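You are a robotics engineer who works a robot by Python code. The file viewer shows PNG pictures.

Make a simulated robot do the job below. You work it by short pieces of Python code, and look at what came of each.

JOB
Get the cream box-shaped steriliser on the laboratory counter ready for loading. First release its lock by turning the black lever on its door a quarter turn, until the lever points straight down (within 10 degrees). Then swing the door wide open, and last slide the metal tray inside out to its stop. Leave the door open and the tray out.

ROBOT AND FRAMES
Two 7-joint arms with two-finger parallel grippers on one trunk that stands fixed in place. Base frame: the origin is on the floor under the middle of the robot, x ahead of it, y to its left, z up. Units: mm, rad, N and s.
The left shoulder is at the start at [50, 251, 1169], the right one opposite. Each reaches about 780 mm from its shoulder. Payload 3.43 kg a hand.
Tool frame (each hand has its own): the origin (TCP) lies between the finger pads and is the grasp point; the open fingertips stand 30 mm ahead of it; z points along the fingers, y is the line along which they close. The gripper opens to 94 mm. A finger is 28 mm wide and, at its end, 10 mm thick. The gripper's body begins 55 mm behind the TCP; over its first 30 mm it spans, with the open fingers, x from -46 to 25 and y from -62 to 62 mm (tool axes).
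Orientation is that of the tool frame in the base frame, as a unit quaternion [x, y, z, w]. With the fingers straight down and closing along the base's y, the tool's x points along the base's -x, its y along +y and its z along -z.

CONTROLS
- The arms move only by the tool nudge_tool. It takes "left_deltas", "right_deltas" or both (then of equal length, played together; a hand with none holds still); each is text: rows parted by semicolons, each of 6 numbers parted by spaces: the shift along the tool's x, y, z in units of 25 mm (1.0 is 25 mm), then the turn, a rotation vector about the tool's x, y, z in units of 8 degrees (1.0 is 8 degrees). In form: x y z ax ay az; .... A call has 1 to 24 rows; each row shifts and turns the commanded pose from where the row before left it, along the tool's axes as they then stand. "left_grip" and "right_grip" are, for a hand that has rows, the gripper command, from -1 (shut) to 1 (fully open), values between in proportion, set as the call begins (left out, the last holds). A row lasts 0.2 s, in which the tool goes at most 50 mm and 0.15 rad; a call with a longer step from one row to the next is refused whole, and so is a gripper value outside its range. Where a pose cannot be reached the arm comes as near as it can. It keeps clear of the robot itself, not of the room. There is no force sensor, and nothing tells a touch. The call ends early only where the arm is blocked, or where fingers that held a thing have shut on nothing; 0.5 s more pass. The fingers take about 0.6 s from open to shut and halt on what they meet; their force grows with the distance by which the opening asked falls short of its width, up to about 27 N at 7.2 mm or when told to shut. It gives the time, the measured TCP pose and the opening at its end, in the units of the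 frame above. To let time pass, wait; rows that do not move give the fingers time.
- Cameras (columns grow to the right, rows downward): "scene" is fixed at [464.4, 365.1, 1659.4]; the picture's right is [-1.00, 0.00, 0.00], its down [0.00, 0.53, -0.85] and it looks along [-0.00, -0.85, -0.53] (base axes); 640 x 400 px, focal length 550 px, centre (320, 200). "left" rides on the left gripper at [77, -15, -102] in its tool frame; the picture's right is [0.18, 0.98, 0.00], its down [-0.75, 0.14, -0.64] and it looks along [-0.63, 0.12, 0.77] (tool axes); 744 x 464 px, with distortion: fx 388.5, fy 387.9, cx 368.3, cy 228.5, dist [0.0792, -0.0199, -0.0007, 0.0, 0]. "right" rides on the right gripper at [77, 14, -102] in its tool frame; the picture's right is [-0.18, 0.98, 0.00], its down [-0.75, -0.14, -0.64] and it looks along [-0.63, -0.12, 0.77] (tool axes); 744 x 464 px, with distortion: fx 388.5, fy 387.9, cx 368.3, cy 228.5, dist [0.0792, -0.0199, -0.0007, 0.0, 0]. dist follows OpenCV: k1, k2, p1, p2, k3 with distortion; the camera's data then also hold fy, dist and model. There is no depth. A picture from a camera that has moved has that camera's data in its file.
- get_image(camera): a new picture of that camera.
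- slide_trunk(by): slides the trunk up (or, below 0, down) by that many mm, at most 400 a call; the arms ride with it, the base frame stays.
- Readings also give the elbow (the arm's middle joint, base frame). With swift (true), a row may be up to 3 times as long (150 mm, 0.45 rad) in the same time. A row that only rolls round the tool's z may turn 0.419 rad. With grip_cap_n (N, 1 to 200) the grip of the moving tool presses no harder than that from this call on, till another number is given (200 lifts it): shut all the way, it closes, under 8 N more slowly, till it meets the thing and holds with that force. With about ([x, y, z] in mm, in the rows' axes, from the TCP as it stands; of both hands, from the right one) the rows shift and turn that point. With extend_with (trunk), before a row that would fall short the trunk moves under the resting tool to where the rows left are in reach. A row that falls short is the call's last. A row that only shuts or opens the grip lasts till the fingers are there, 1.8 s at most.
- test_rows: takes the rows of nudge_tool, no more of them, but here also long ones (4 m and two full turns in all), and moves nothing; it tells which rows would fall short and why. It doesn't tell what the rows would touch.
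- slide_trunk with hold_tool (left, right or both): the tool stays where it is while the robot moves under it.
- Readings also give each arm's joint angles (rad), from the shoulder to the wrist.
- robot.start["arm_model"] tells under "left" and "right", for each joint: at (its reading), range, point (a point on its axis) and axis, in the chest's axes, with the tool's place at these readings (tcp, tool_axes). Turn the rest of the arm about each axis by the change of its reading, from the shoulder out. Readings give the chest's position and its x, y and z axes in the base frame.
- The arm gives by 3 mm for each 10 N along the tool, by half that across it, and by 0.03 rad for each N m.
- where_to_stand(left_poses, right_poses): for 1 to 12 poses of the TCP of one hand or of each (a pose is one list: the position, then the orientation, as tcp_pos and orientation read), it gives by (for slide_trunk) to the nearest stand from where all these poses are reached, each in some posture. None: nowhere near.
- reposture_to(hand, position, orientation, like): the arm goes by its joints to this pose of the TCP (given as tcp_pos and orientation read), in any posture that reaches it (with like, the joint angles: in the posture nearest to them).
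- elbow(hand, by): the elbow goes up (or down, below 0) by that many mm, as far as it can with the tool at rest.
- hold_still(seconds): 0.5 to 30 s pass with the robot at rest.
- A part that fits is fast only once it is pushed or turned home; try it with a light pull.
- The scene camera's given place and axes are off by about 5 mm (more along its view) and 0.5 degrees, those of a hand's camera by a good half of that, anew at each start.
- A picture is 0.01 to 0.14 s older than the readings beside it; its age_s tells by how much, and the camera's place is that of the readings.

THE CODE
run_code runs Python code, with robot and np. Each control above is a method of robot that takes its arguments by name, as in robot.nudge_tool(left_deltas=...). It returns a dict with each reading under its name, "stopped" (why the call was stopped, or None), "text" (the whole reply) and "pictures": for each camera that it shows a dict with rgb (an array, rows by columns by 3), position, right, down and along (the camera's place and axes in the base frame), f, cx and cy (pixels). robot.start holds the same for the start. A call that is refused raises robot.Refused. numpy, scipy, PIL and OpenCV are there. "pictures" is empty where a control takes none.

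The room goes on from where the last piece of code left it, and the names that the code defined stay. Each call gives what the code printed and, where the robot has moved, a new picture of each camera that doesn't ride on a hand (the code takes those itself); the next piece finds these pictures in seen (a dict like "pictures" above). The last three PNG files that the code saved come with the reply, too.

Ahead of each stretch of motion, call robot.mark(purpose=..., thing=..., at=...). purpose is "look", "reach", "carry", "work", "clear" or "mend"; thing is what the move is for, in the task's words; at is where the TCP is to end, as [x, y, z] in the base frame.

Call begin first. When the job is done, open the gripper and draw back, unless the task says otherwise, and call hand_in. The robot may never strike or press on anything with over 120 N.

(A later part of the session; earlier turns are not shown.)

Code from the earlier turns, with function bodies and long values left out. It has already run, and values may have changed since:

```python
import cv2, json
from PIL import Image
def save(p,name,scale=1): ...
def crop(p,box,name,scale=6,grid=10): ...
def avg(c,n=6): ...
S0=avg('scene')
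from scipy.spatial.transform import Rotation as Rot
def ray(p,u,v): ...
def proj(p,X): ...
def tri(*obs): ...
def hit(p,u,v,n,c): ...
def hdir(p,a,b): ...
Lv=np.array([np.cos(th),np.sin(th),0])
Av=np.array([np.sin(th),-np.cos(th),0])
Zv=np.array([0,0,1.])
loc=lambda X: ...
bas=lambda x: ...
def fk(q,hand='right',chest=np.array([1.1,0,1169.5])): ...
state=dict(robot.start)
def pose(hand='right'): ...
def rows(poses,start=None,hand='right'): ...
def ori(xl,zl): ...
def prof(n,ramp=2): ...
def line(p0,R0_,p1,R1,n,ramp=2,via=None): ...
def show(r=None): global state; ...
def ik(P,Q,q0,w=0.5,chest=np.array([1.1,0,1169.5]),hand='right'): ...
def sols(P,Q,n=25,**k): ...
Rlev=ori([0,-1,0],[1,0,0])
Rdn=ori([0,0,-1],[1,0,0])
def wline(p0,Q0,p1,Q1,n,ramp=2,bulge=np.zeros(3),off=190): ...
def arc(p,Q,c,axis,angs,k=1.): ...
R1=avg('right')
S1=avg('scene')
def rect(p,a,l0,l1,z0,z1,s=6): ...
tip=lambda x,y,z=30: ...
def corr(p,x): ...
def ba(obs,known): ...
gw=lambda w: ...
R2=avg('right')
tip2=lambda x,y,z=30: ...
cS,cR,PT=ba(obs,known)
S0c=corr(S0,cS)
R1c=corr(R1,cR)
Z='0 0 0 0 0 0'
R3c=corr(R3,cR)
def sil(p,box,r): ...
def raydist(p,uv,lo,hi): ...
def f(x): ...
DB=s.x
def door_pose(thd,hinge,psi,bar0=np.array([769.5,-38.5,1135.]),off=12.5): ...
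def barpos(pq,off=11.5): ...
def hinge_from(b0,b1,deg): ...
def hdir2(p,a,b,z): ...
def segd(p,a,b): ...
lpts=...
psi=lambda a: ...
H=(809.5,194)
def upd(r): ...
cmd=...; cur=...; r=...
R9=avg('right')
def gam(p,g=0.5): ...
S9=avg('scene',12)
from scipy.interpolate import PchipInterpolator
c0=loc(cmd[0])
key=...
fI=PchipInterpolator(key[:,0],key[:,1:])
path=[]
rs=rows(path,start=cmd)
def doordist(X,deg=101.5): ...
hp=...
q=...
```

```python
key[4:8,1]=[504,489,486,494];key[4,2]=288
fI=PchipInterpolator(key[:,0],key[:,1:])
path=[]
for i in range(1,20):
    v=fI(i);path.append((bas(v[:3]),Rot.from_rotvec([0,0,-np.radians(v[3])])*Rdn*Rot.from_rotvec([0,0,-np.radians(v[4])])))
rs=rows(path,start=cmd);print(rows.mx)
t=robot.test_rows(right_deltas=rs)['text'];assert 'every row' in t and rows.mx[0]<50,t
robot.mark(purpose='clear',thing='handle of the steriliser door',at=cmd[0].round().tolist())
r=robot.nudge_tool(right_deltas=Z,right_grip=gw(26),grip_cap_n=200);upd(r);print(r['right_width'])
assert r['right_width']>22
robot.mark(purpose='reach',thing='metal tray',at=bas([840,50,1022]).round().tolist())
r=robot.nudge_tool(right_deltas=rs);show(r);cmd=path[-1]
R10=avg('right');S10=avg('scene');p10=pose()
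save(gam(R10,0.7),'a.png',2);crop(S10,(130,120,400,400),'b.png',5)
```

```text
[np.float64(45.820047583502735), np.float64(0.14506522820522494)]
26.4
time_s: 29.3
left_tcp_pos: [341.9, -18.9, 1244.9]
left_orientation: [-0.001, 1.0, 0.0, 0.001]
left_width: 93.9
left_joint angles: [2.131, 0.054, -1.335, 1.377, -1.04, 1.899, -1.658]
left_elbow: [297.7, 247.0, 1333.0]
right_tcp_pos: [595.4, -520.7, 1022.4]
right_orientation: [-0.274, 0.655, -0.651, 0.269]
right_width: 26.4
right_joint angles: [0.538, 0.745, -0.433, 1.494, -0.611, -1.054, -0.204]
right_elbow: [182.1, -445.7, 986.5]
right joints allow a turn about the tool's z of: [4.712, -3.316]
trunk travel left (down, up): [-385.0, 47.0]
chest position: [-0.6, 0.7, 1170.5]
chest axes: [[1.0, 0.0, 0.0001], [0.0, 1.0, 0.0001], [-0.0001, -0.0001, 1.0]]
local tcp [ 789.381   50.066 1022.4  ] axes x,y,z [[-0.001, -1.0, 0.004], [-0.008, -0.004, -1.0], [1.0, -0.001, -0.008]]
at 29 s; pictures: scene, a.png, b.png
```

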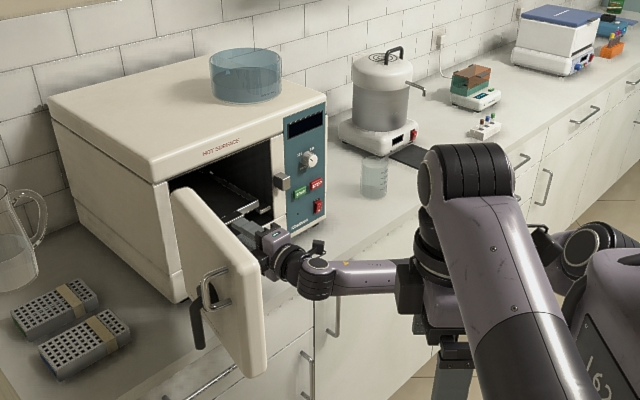

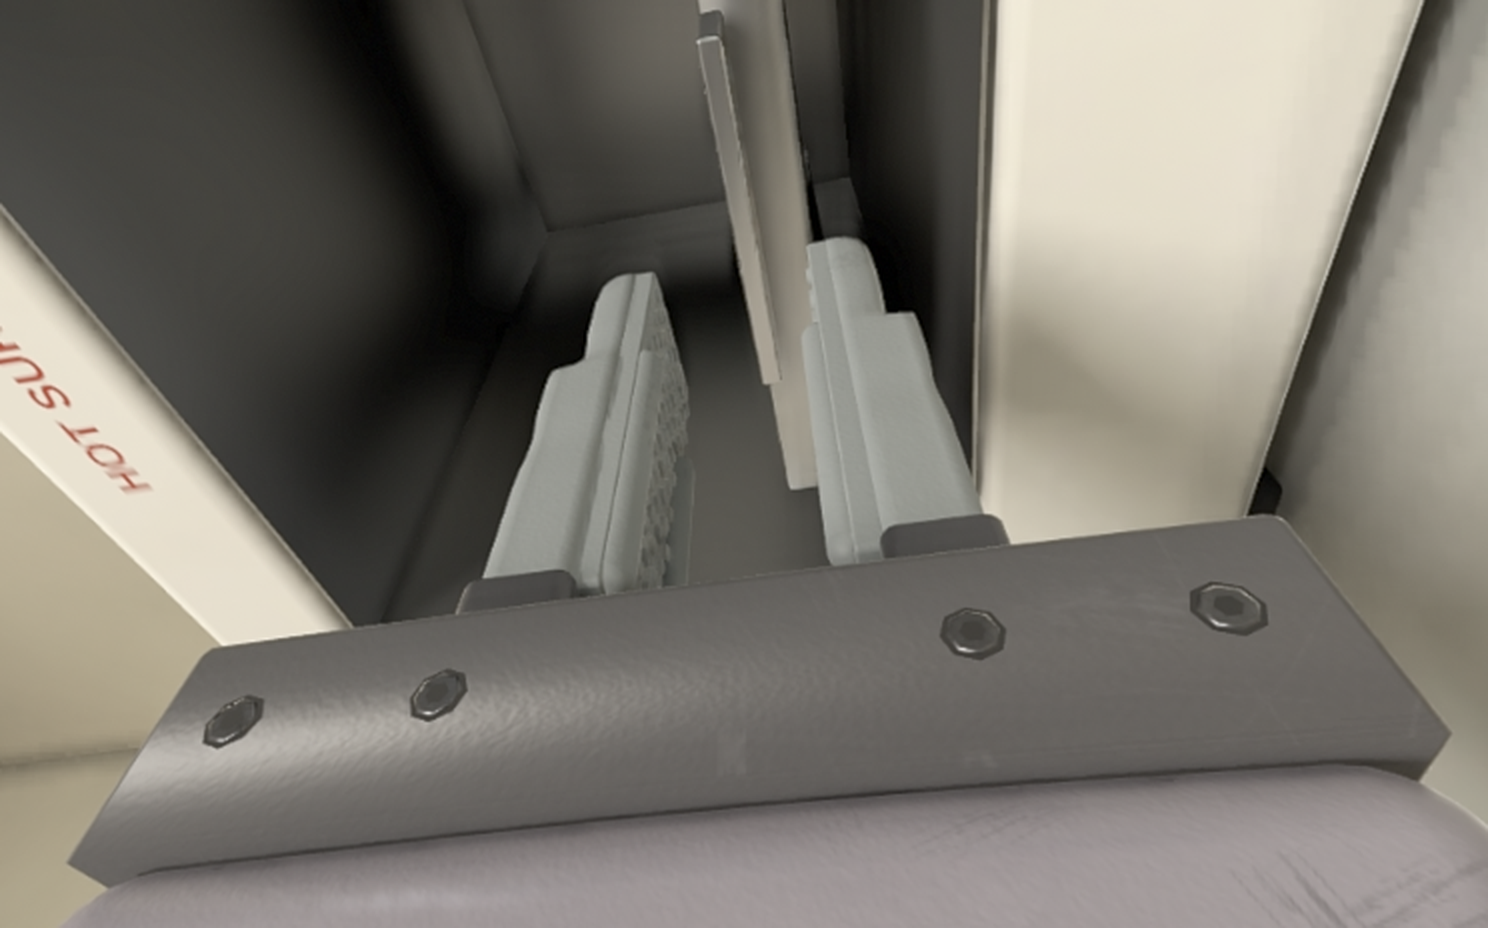

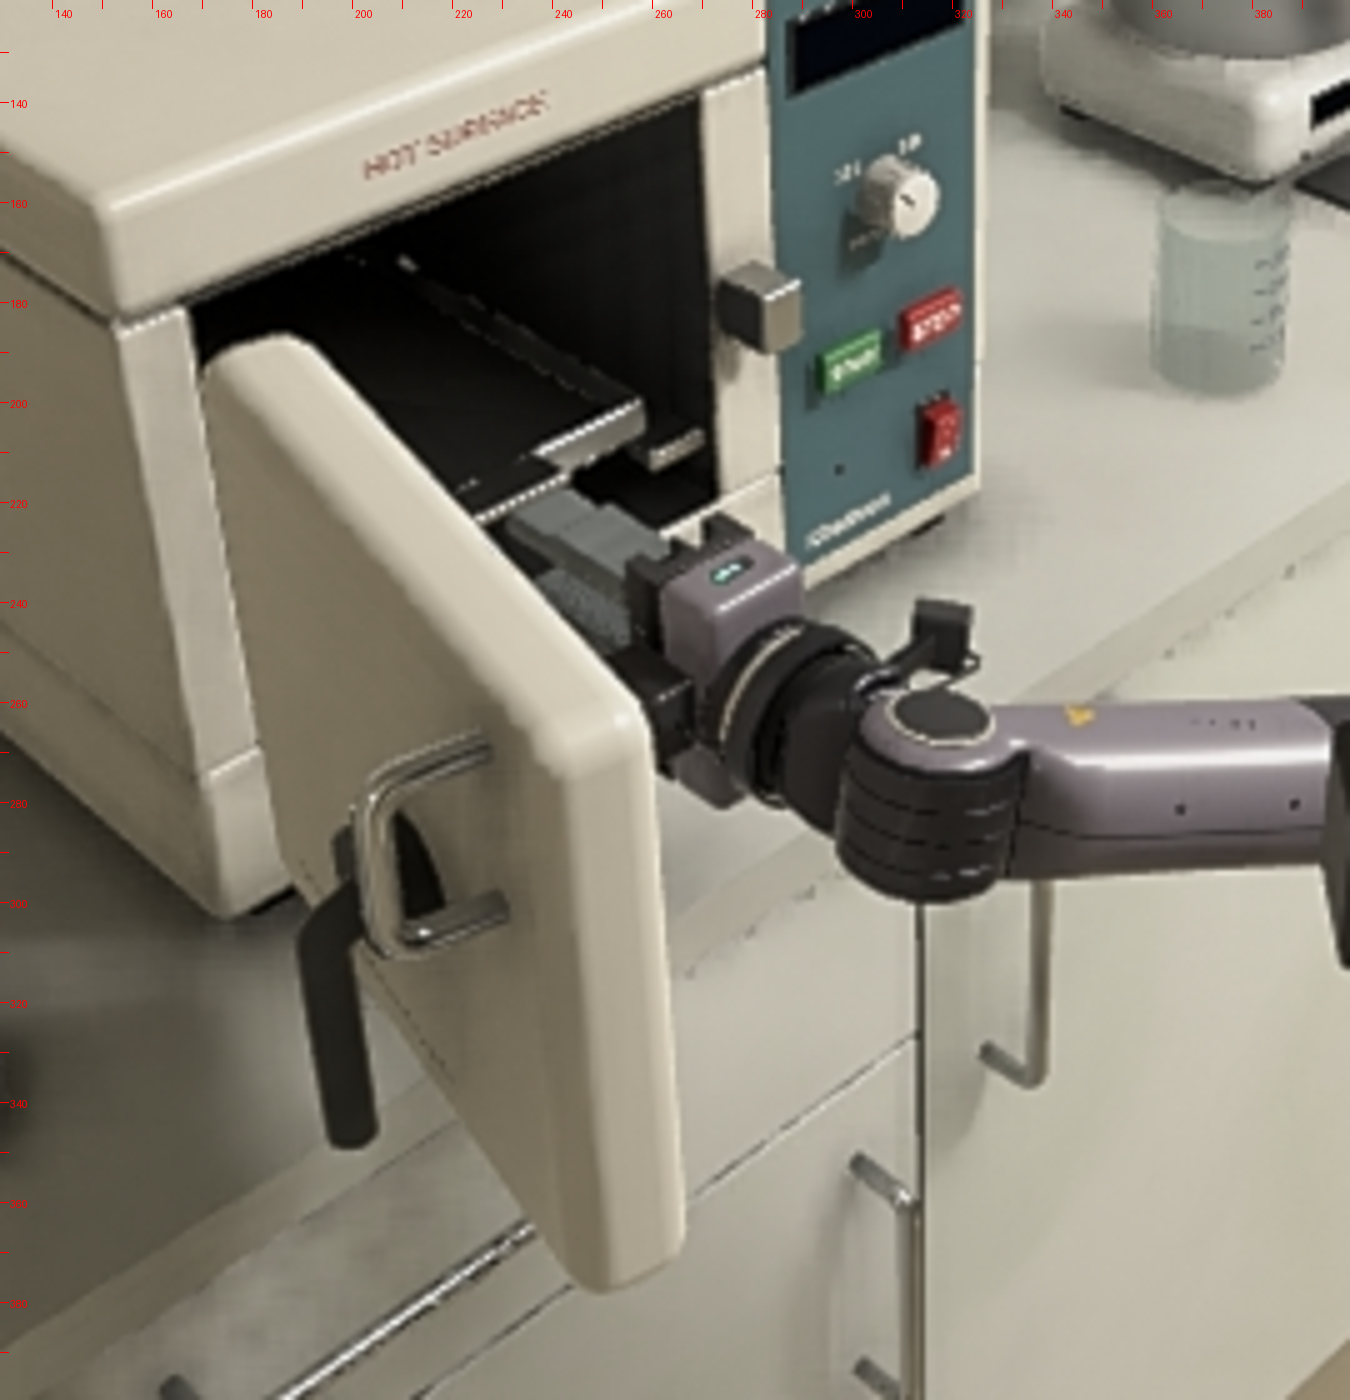

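```python
R10c=corr(R10,cR)
X,e=tri((S0c,243.6,215.0),(R10c,354.5,20));print(loc(X),e);at=loc(X)
print('left corner',loc(hit(R10c,385.5,191,Av,at[0])))
print('root',loc(hit(R10c,355.5,6.5,Lv,at[1])),loc(hit(S0c,235.8,210,Zv,at[2]+2)))
print('thick',loc(hit(R10c,349,21,Av,at[0])),loc(hit(R10c,360,19,Av,at[0])))
print('tray corner',loc(hit(S0c,257.5,199.3,Zv,at[2]+3)))
print('back wall',loc(hit(R10c,274,115,Lv,169)),loc(hit(R10c,424,88,Lv,169)))
crop(gam(R10),(300,0,460,260),'a.png',5)
```

```text
[ 853.952    7.035 1020.176] [0.4, 0.4]
left corner [ 853.952   85.554 1020.494]
root [ 878.924    7.035 1020.642] [ 877.899    8.703 1022.176]
thick [ 853.952    6.734 1022.555] [ 853.952    6.825 1018.333]
tray corner [ 876.52   -50.197 1023.176]
back wall [1197.191  169.    1173.5  ] [1197.278  169.     969.961]
at 29 s; pictures: a.png
```

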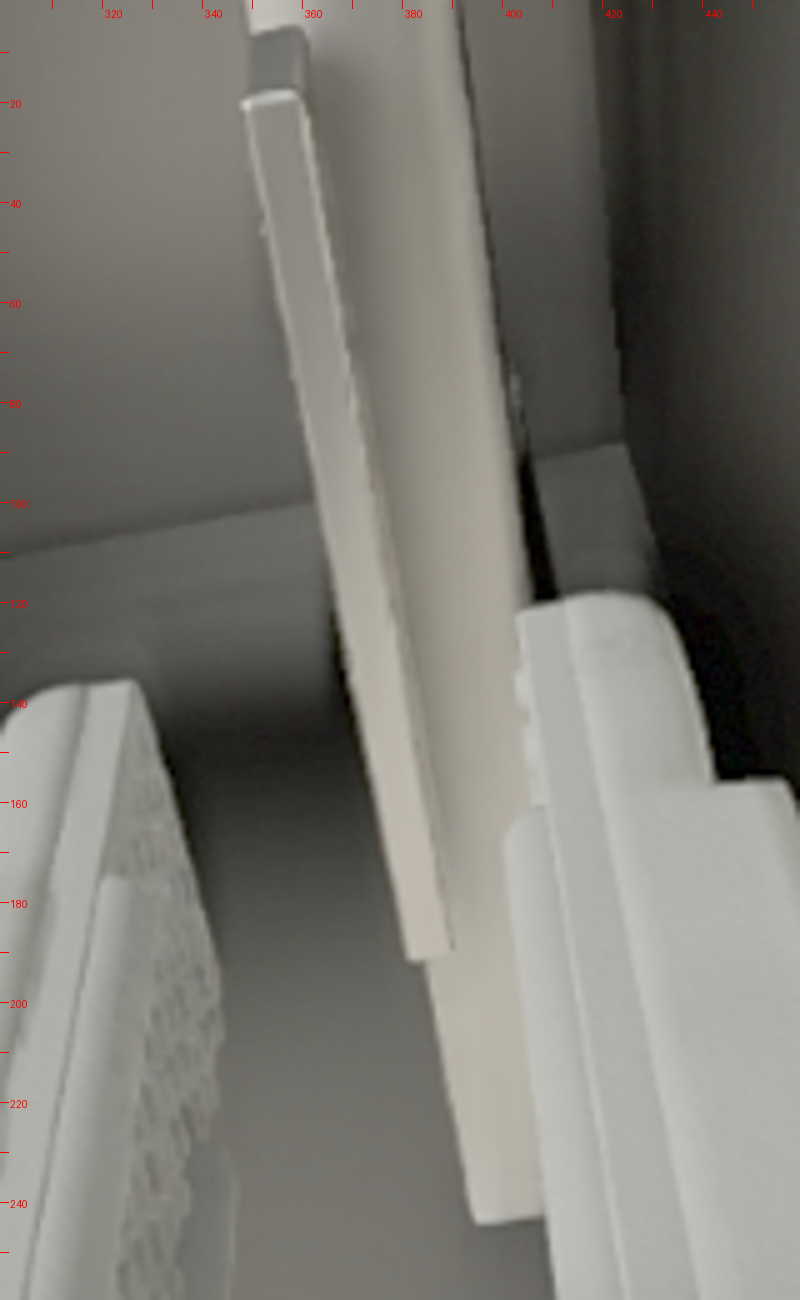

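```python
g=bas([843,46.5,1020.5])
path=line(*cmd,g,Rlev,4,1)
robot.mark(purpose='reach',thing='metal tray',at=g.round().tolist())
r=robot.nudge_tool(right_deltas=rows(path,start=cmd));upd(r);cmd=path[-1];show()
assert r['stopped'] is None and np.linalg.norm(pose()[0]-g)<4
r=robot.nudge_tool(right_deltas=Z,right_grip=-1,grip_cap_n=15);upd(r);show();print(r['right_width'],r['stopped'])
R11=avg('right');S11=avg('scene');p11=pose()
assert 0.8<r['right_width']<7
g2=bas([843-115,46.9,1020.5])
path=line(*cmd,g2,Rlev,9,2)
robot.mark(purpose='work',thing='metal tray',at=g2.round().tolist())
r=robot.nudge_tool(right_deltas=rows(path,start=cmd));show(r);cmd=path[-1]
print('dev',loc(pose()[0]-cmd[0]))
R12=avg('right');S12=avg('scene');p12=pose()
save(gam(R11,0.7),'c.png',1.5);save(gam(R12,0.7),'a.png',1.5);crop(S12,(130,120,400,400),'b.png',5)
```

```text
local tcp [ 840.915   45.714 1019.6  ] axes x,y,z [[-0.002, -1.0, 0.002], [-0.004, -0.002, -1.0], [1.0, -0.002, -0.004]]
local tcp [ 842.191   46.841 1020.5  ] axes x,y,z [[0.0, -1.0, 0.0], [-0.0, 0.0, -1.0], [1.0, 0.0, -0.0]]
4.7 None
time_s: 34.8
left_tcp_pos: [341.7, -18.6, 1244.8]
left_orientation: [-0.001, 1.0, -0.001, 0.001]
left_width: 93.9
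left_joint angles: [2.133, 0.052, -1.335, 1.374, -1.04, 1.901, -1.658]
left_elbow: [298.5, 246.1, 1331.3]
right_tcp_pos: [550.3, -480.9, 1021.3]
right_orientation: [0.272, -0.652, 0.653, -0.272]
right_width: 4.7
right_joint angles: [0.401, 0.784, -0.436, 1.751, -0.625, -1.234, -0.209]
right_elbow: [152.3, -456.4, 976.4]
right joints allow a turn about the tool's z of: [3.84, -3.316]
trunk travel left (down, up): [-385.0, 47.0]
chest position: [-2.0, -0.2, 1169.1]
chest axes: [[1.0, 0.0, 0.0003], [0.0, 1.0, -0.0003], [-0.0003, 0.0003, 1.0]]
local tcp [ 729.335   46.528 1021.3  ] axes x,y,z [[0.001, -1.0, 0.001], [0.001, -0.001, -1.0], [1.0, 0.001, 0.001]]
dev [ 1.335 -0.372  0.8  ]
at 35 s; pictures: scene, c.png, a.png, b.png
```

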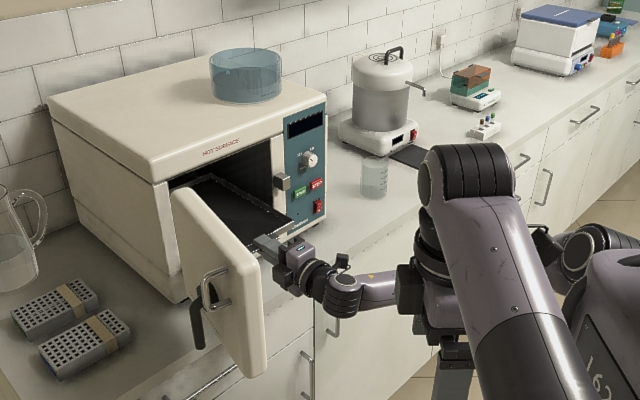

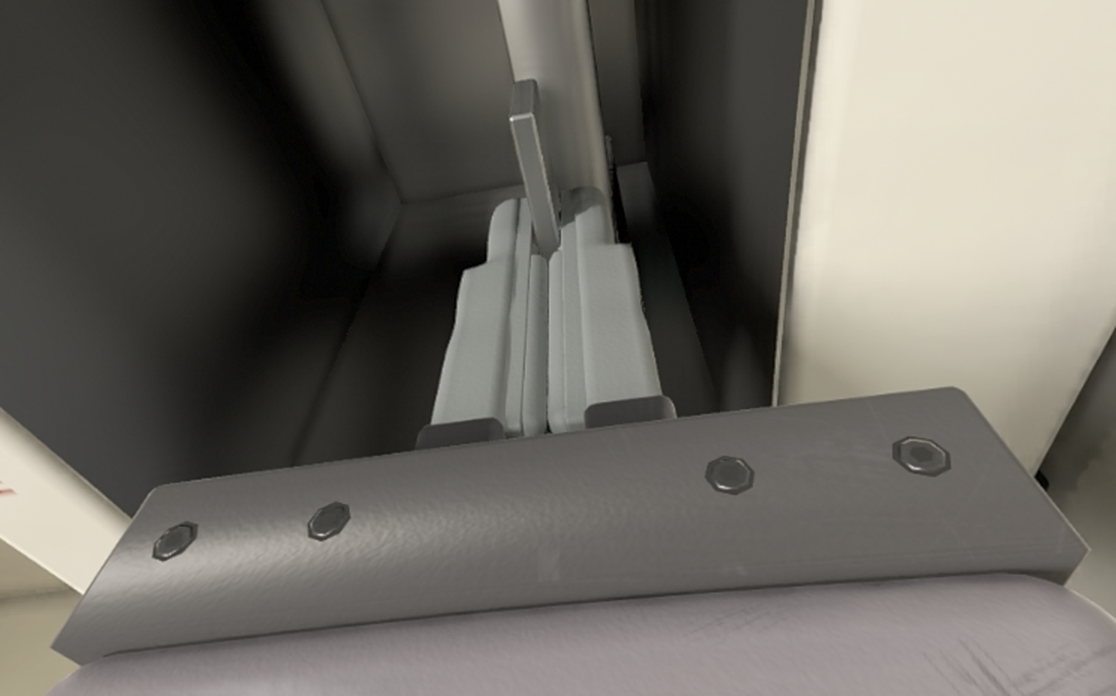

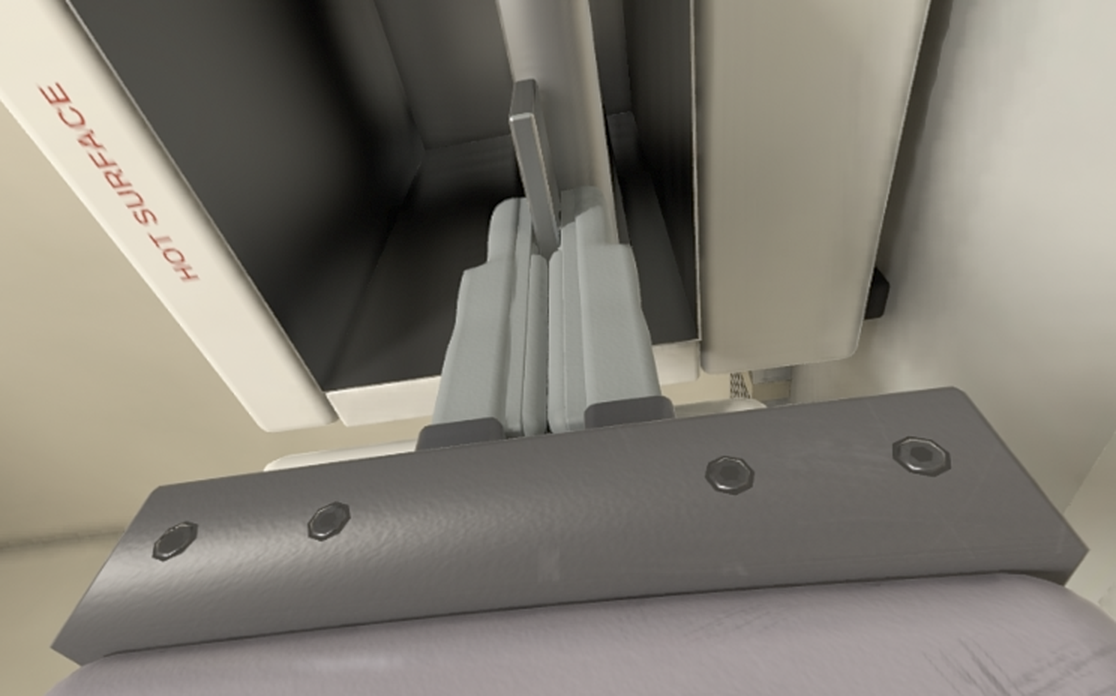

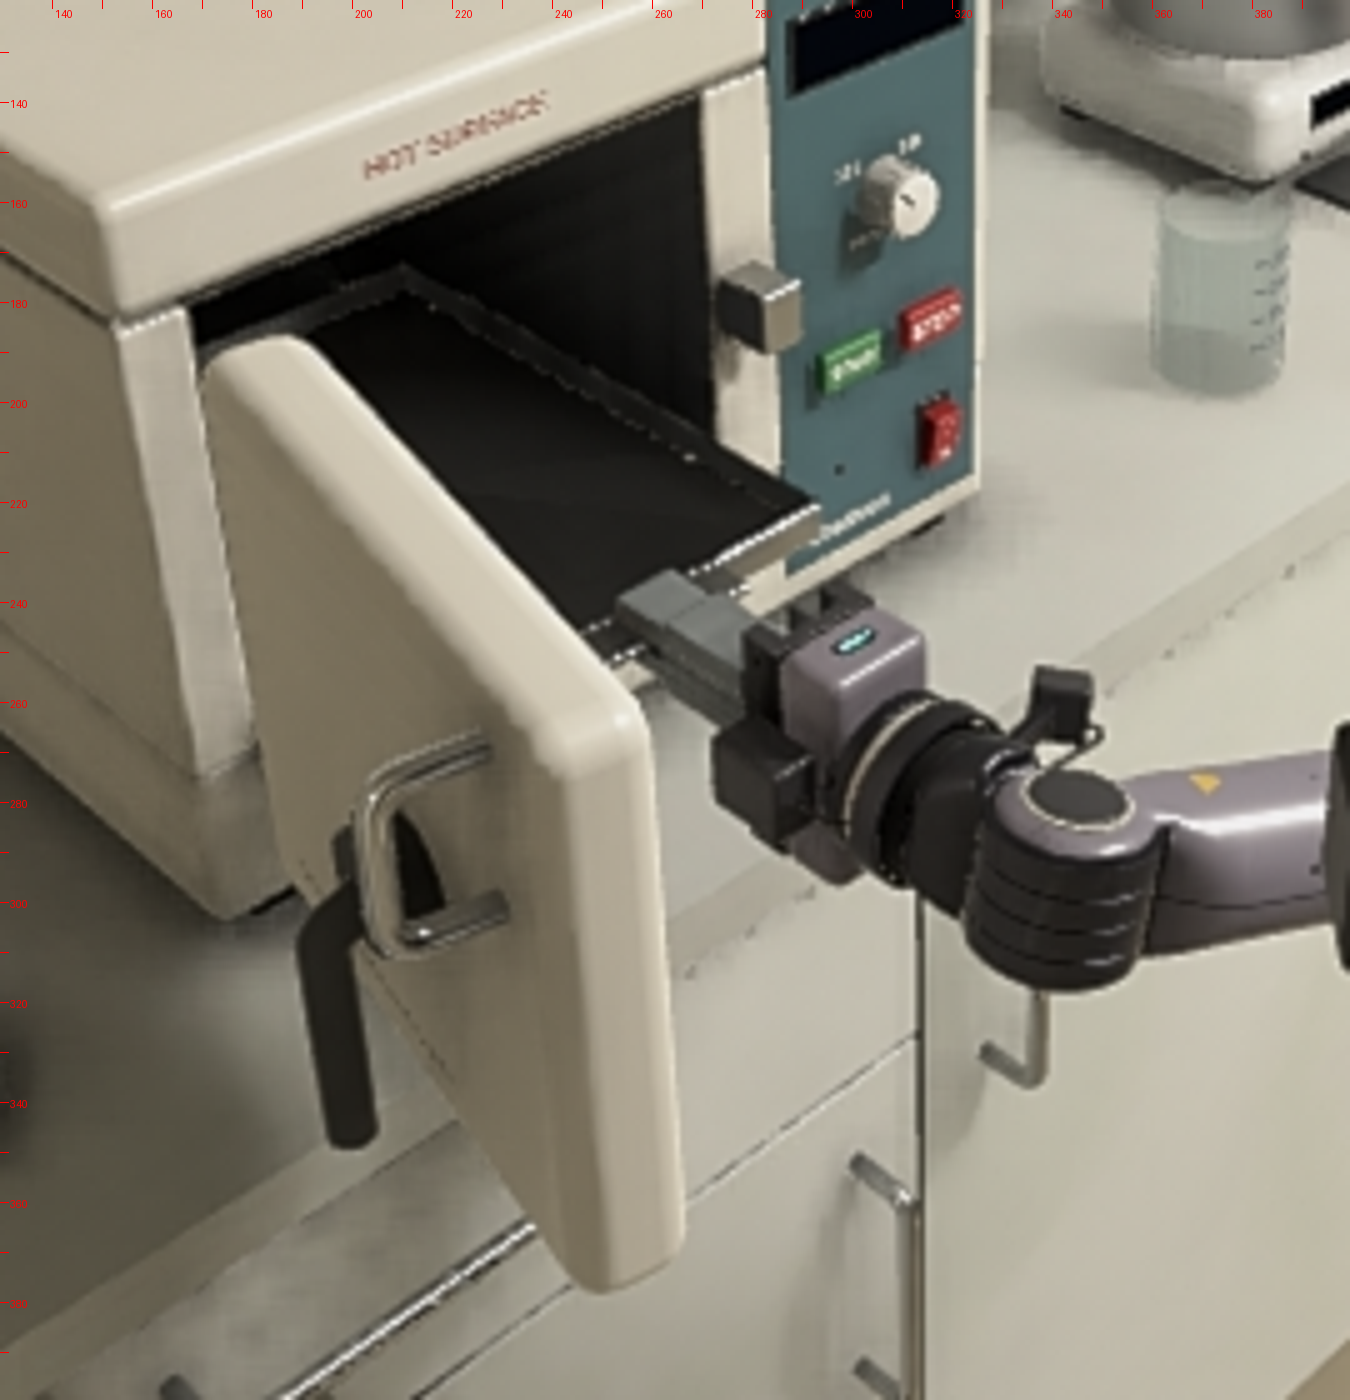

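```python
print('tray back',loc(hit(S0c,210,172.5,Zv,1023)),'front',loc(hit(S0c,293,220.7,Zv,1023)))
gray=lambda p: cv2.cvtColor(np.asarray(p['rgb'],np.float32),cv2.COLOR_RGB2GRAY)
T=gray(R12)[66:92,338:362]
def slip(p):
    m=cv2.matchTemplate(gray(p)[10:110,310:380],T,cv2.TM_CCOEFF_NORMED);_,v,_,xy=cv2.minMaxLoc(m);return xy[0]+310-338,xy[1]+10-66,round(v,2)
print(slip(R11))
out=115
robot.mark(purpose='work',thing='metal tray',at=bas([843-190,47.1,1020.5]).round().tolist())
while out<200:
    out+=18
    path=line(*cmd,bas([843-out,46.5+out*0.003,1020.5]),Rlev,2,0)
    r=robot.nudge_tool(right_deltas=rows(path,start=cmd));upd(r);cmd=path[-1]
    pic=r['pictures'].get('right') or robot.get_image(camera='right')['pictures']['right']
    dev=loc(pose()[0]-cmd[0]);sl=slip(pic);print(out,dev,sl,r['right_width'],r['stopped'])
    if np.linalg.norm(dev)>4.5 or abs(sl[1])>2 or r['stopped'] or abs(r['right_width']-4.7)>1.5: break
show(r)
R13=avg('right');S13=avg('scene');p13=pose()
save(gam(R13,0.7),'a.png',1.5);crop(S13,(130,120,400,400),'b.png',5)
```

```text
tray back [1048.88   -49.905 1023.   ] front [ 761.005  -47.219 1023.   ]
(0, 0, 0.95)
133 [ 0.172 -0.517  0.2  ] (0, 0, 0.99) 4.7 None
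151 [ 0.282 -0.579  1.7  ] (0, 0, 0.99) 4.7 None
169 [ 0.816 -0.925 -0.7  ] (0, 0, 0.99) 4.7 None
187 [ 2.202 -0.002  0.7  ] (0, 0, 0.98) 4.7 None
205 [ 4.504 -0.001  0.3  ] (0, 0, 0.98) 4.7 None
time_s: 38.8
left_tcp_pos: [341.6, -19.7, 1245.1]
left_orientation: [-0.001, 1.0, 0.0, 0.0]
left_width: 93.9
left_joint angles: [2.131, 0.054, -1.335, 1.377, -1.042, 1.899, -1.658]
left_elbow: [301.0, 246.4, 1332.1]
right_tcp_pos: [489.1, -419.3, 1020.8]
right_orientation: [-0.272, 0.653, -0.653, 0.272]
right_width: 4.7
right_joint angles: [0.265, 0.768, -0.476, 2.044, -0.714, -1.468, -0.253]
right_elbow: [124.9, -450.8, 961.6]
right joints allow a turn about the tool's z of: [3.316, -3.142]
trunk travel left (down, up): [-385.0, 47.0]
chest position: [-0.0, 0.2, 1169.9]
chest axes: [[1.0, 0.0, -0.0007], [0.0, 1.0, 0.0001], [0.0007, -0.0001, 1.0]]
local tcp [ 642.504   47.114 1020.8  ] axes x,y,z [[0.0, -1.0, 0.0], [-0.0, 0.0, -1.0], [1.0, 0.0, -0.0]]
at 39 s; pictures: scene, a.png, b.png
```

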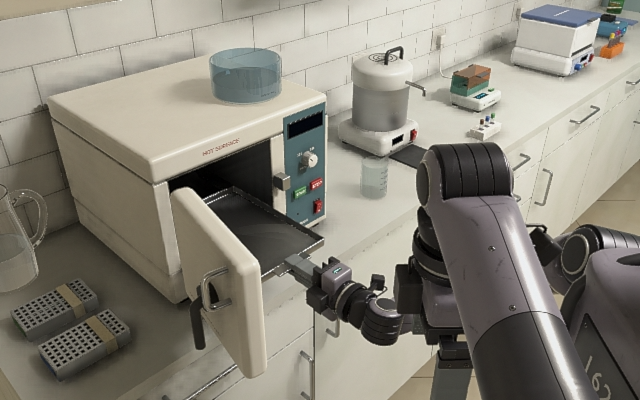

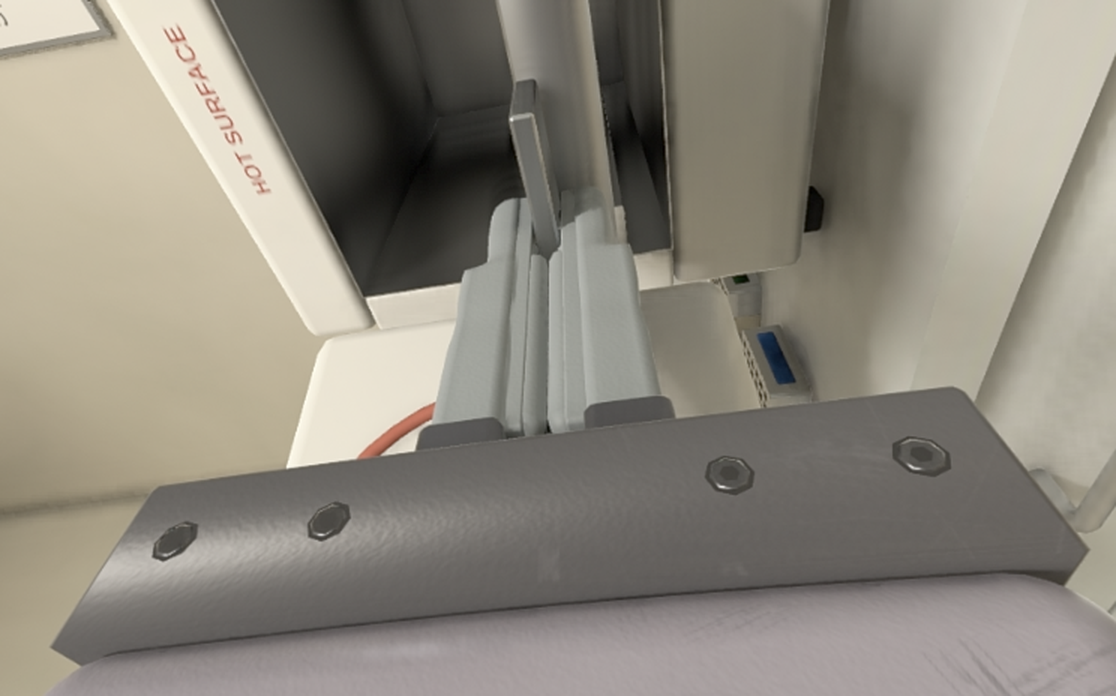

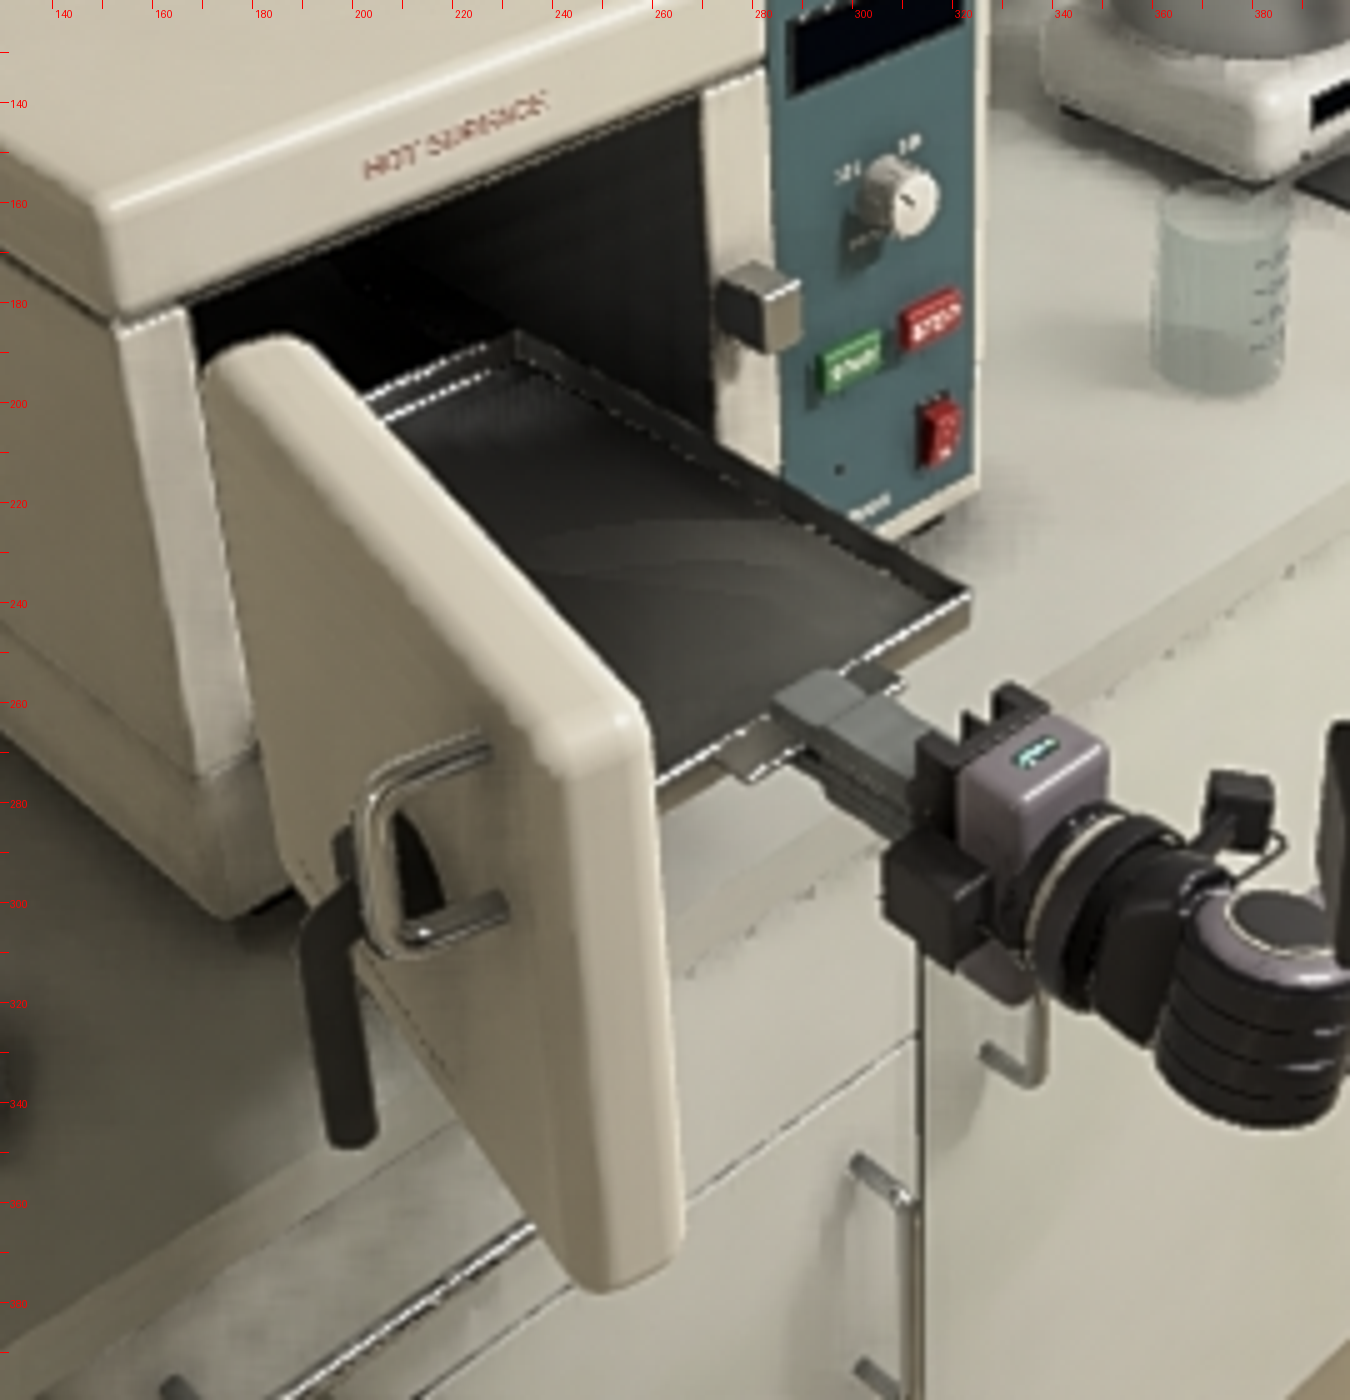

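```python
out+=7
path=line(*cmd,bas([843-out,47.1,1020.5]),Rlev,1,0)
robot.mark(purpose='work',thing='metal tray',at=path[-1][0].round().tolist())
r=robot.nudge_tool(right_deltas=rows(path,start=cmd));upd(r);cmd=path[-1];show()
R14=avg('right');S14=avg('scene')
print(out,loc(pose()[0]-cmd[0]),slip(R14),r['right_width'],r['stopped'],r['chest axes'])
def shift(A,B,box):
    a=gray(A)[box[1]:box[3],box[0]:box[2]];b=gray(B)[box[1]:box[3],box[0]:box[2]]
    w=np.eye(2,3,dtype=np.float32);cc,w=cv2.findTransformECC(a,b,w,cv2.MOTION_TRANSLATION);return w[:,2].round(2),round(cc,3)
print('tray shift px',shift(S13,S14,(305,230,335,250)),'body',shift(S0,S14,(285,95,330,170)))
crop(S14,(130,120,400,400),'b.png',5)
```

```text
local tcp [ 637.761   45.645 1020.5  ] axes x,y,z [[-0.004, -1.0, -0.001], [0.002, 0.001, -1.0], [1.0, -0.004, 0.002]]
212 [ 6.761 -1.455  0.   ] (1, -1, 0.95) 4.7 None [[1.0, 0.0, -0.0014], [0.0, 1.0, 0.0009], [0.0014, -0.0009, 1.0]]
tray shift px (array([0.01, 0.  ], dtype=float32), 1.0) body (array([ 0.03, -0.01], dtype=float32), 0.999)
at 39 s; pictures: scene, b.png
```

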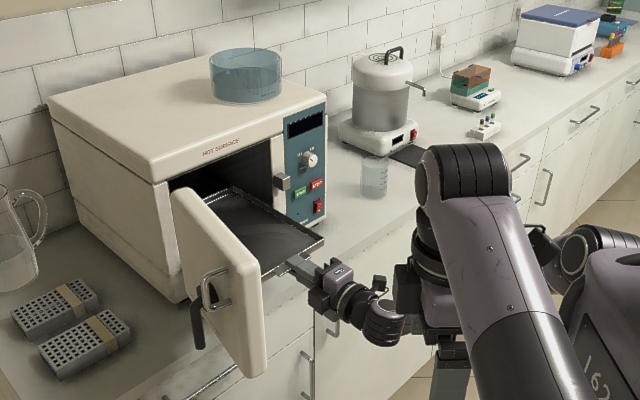

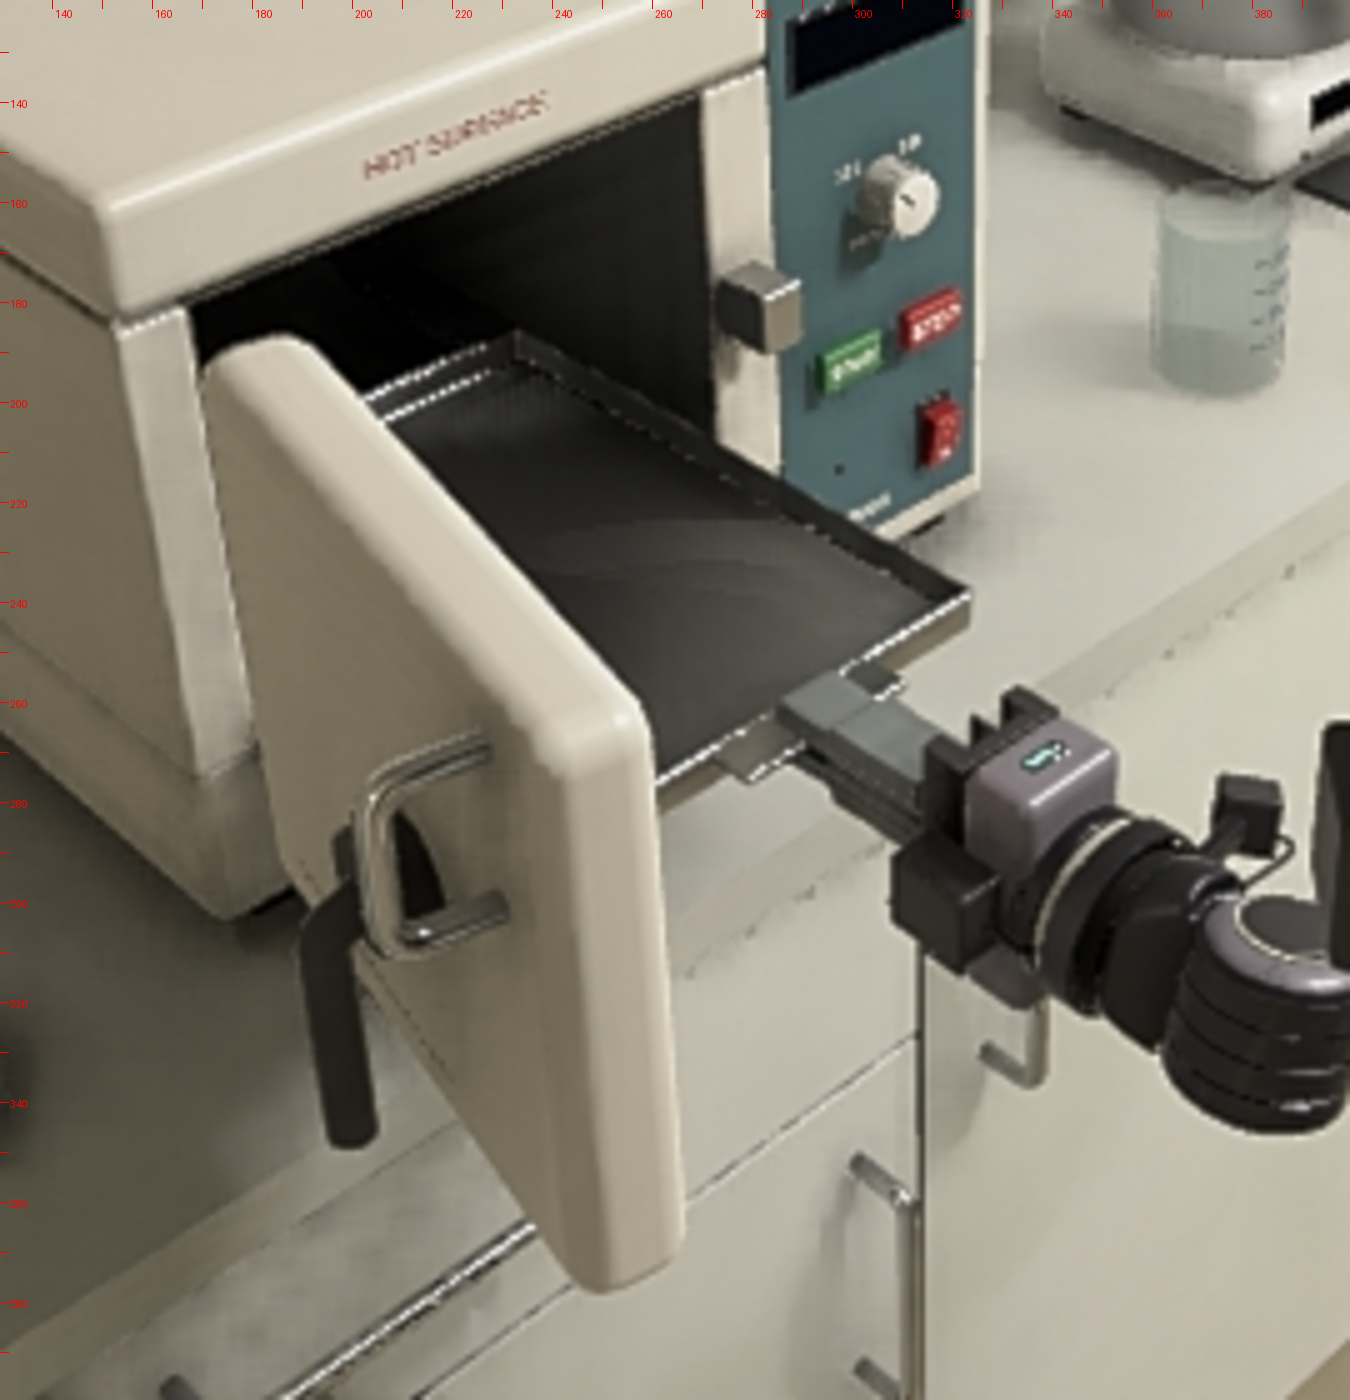

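```python
end=bas([550,42,1021])
path=line(*cmd,end,Rlev,5,1)
rs=rows(path,start=cmd)
t=robot.test_rows(right_deltas=rs)['text'];assert 'every row' in t,t
robot.mark(purpose='clear',thing='metal tray',at=end.round().tolist())
r=robot.nudge_tool(right_deltas=Z+'; '+rs,right_grip=1,grip_cap_n=200);show(r);cmd=path[-1]
R15=avg('right');S15=avg('scene')
print('tray',shift(S13,S15,(305,226,335,243)),'door',shift(S10,S15,(185,255,255,350)),'body',shift(S0,S15,(285,95,330,170)))
print('door angle',45.2-hdir(S0c,(256,258),(193,189)))
h=np.array([*H,0]);Rd=Rot.from_rotvec([0,0,-np.radians(101)])
for dg in (-10,0,10):
    tipl=np.array([770,27.4+95*np.sin(np.radians(dg)),1069.5-95*np.cos(np.radians(dg))]);print(dg,proj(S0c,bas(h+Rd.apply(tipl-h))))
crop(S15,(130,120,400,400),'b.png',5);save(R15,'c.png',1.5)
d=np.abs(S15['rgb']-S1['rgb']).mean(2);Image.fromarray((d*4).clip(0,255).astype(np.uint8)).resize((1280,800)).save('a.png')
```

```text
time_s: 41.6
left_tcp_pos: [340.4, -19.4, 1245.0]
left_orientation: [-0.001, 1.0, 0.0, 0.001]
left_width: 93.9
left_joint angles: [2.131, 0.054, -1.335, 1.377, -1.04, 1.899, -1.658]
left_elbow: [300.3, 245.8, 1330.5]
right_tcp_pos: [419.7, -359.2, 1020.6]
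right_orientation: [-0.274, 0.654, -0.652, 0.27]
right_width: 94.1
right_joint angles: [0.157, 0.698, -0.583, 2.288, -0.892, -1.679, -0.344]
right_elbow: [101.1, -433.7, 941.3]
right joints allow a turn about the tool's z of: [3.665, -2.967]
trunk travel left (down, up): [-385.0, 47.0]
chest position: [-0.6, 0.2, 1171.4]
chest axes: [[1.0, 0.0, 0.0], [0.0, 1.0, 0.0], [0.0, 0.0, 1.0]]
local tcp [ 550.911   40.857 1020.6  ] axes x,y,z [[0.0, -1.0, 0.004], [-0.005, -0.004, -1.0], [1.0, 0.0, -0.005]]
tray (array([ 0.01, -0.  ], dtype=float32), 1.0) door (array([-0.  , -0.05], dtype=float32), 0.972) body (array([ 0.03, -0.01], dtype=float32), 0.999)
door angle 102.2304428841631
-10 [[204.891 353.259]]
0 [[200.701 347.537]]
10 [[196.418 340.731]]
at 42 s; pictures: scene, b.png, c.png, a.png
```

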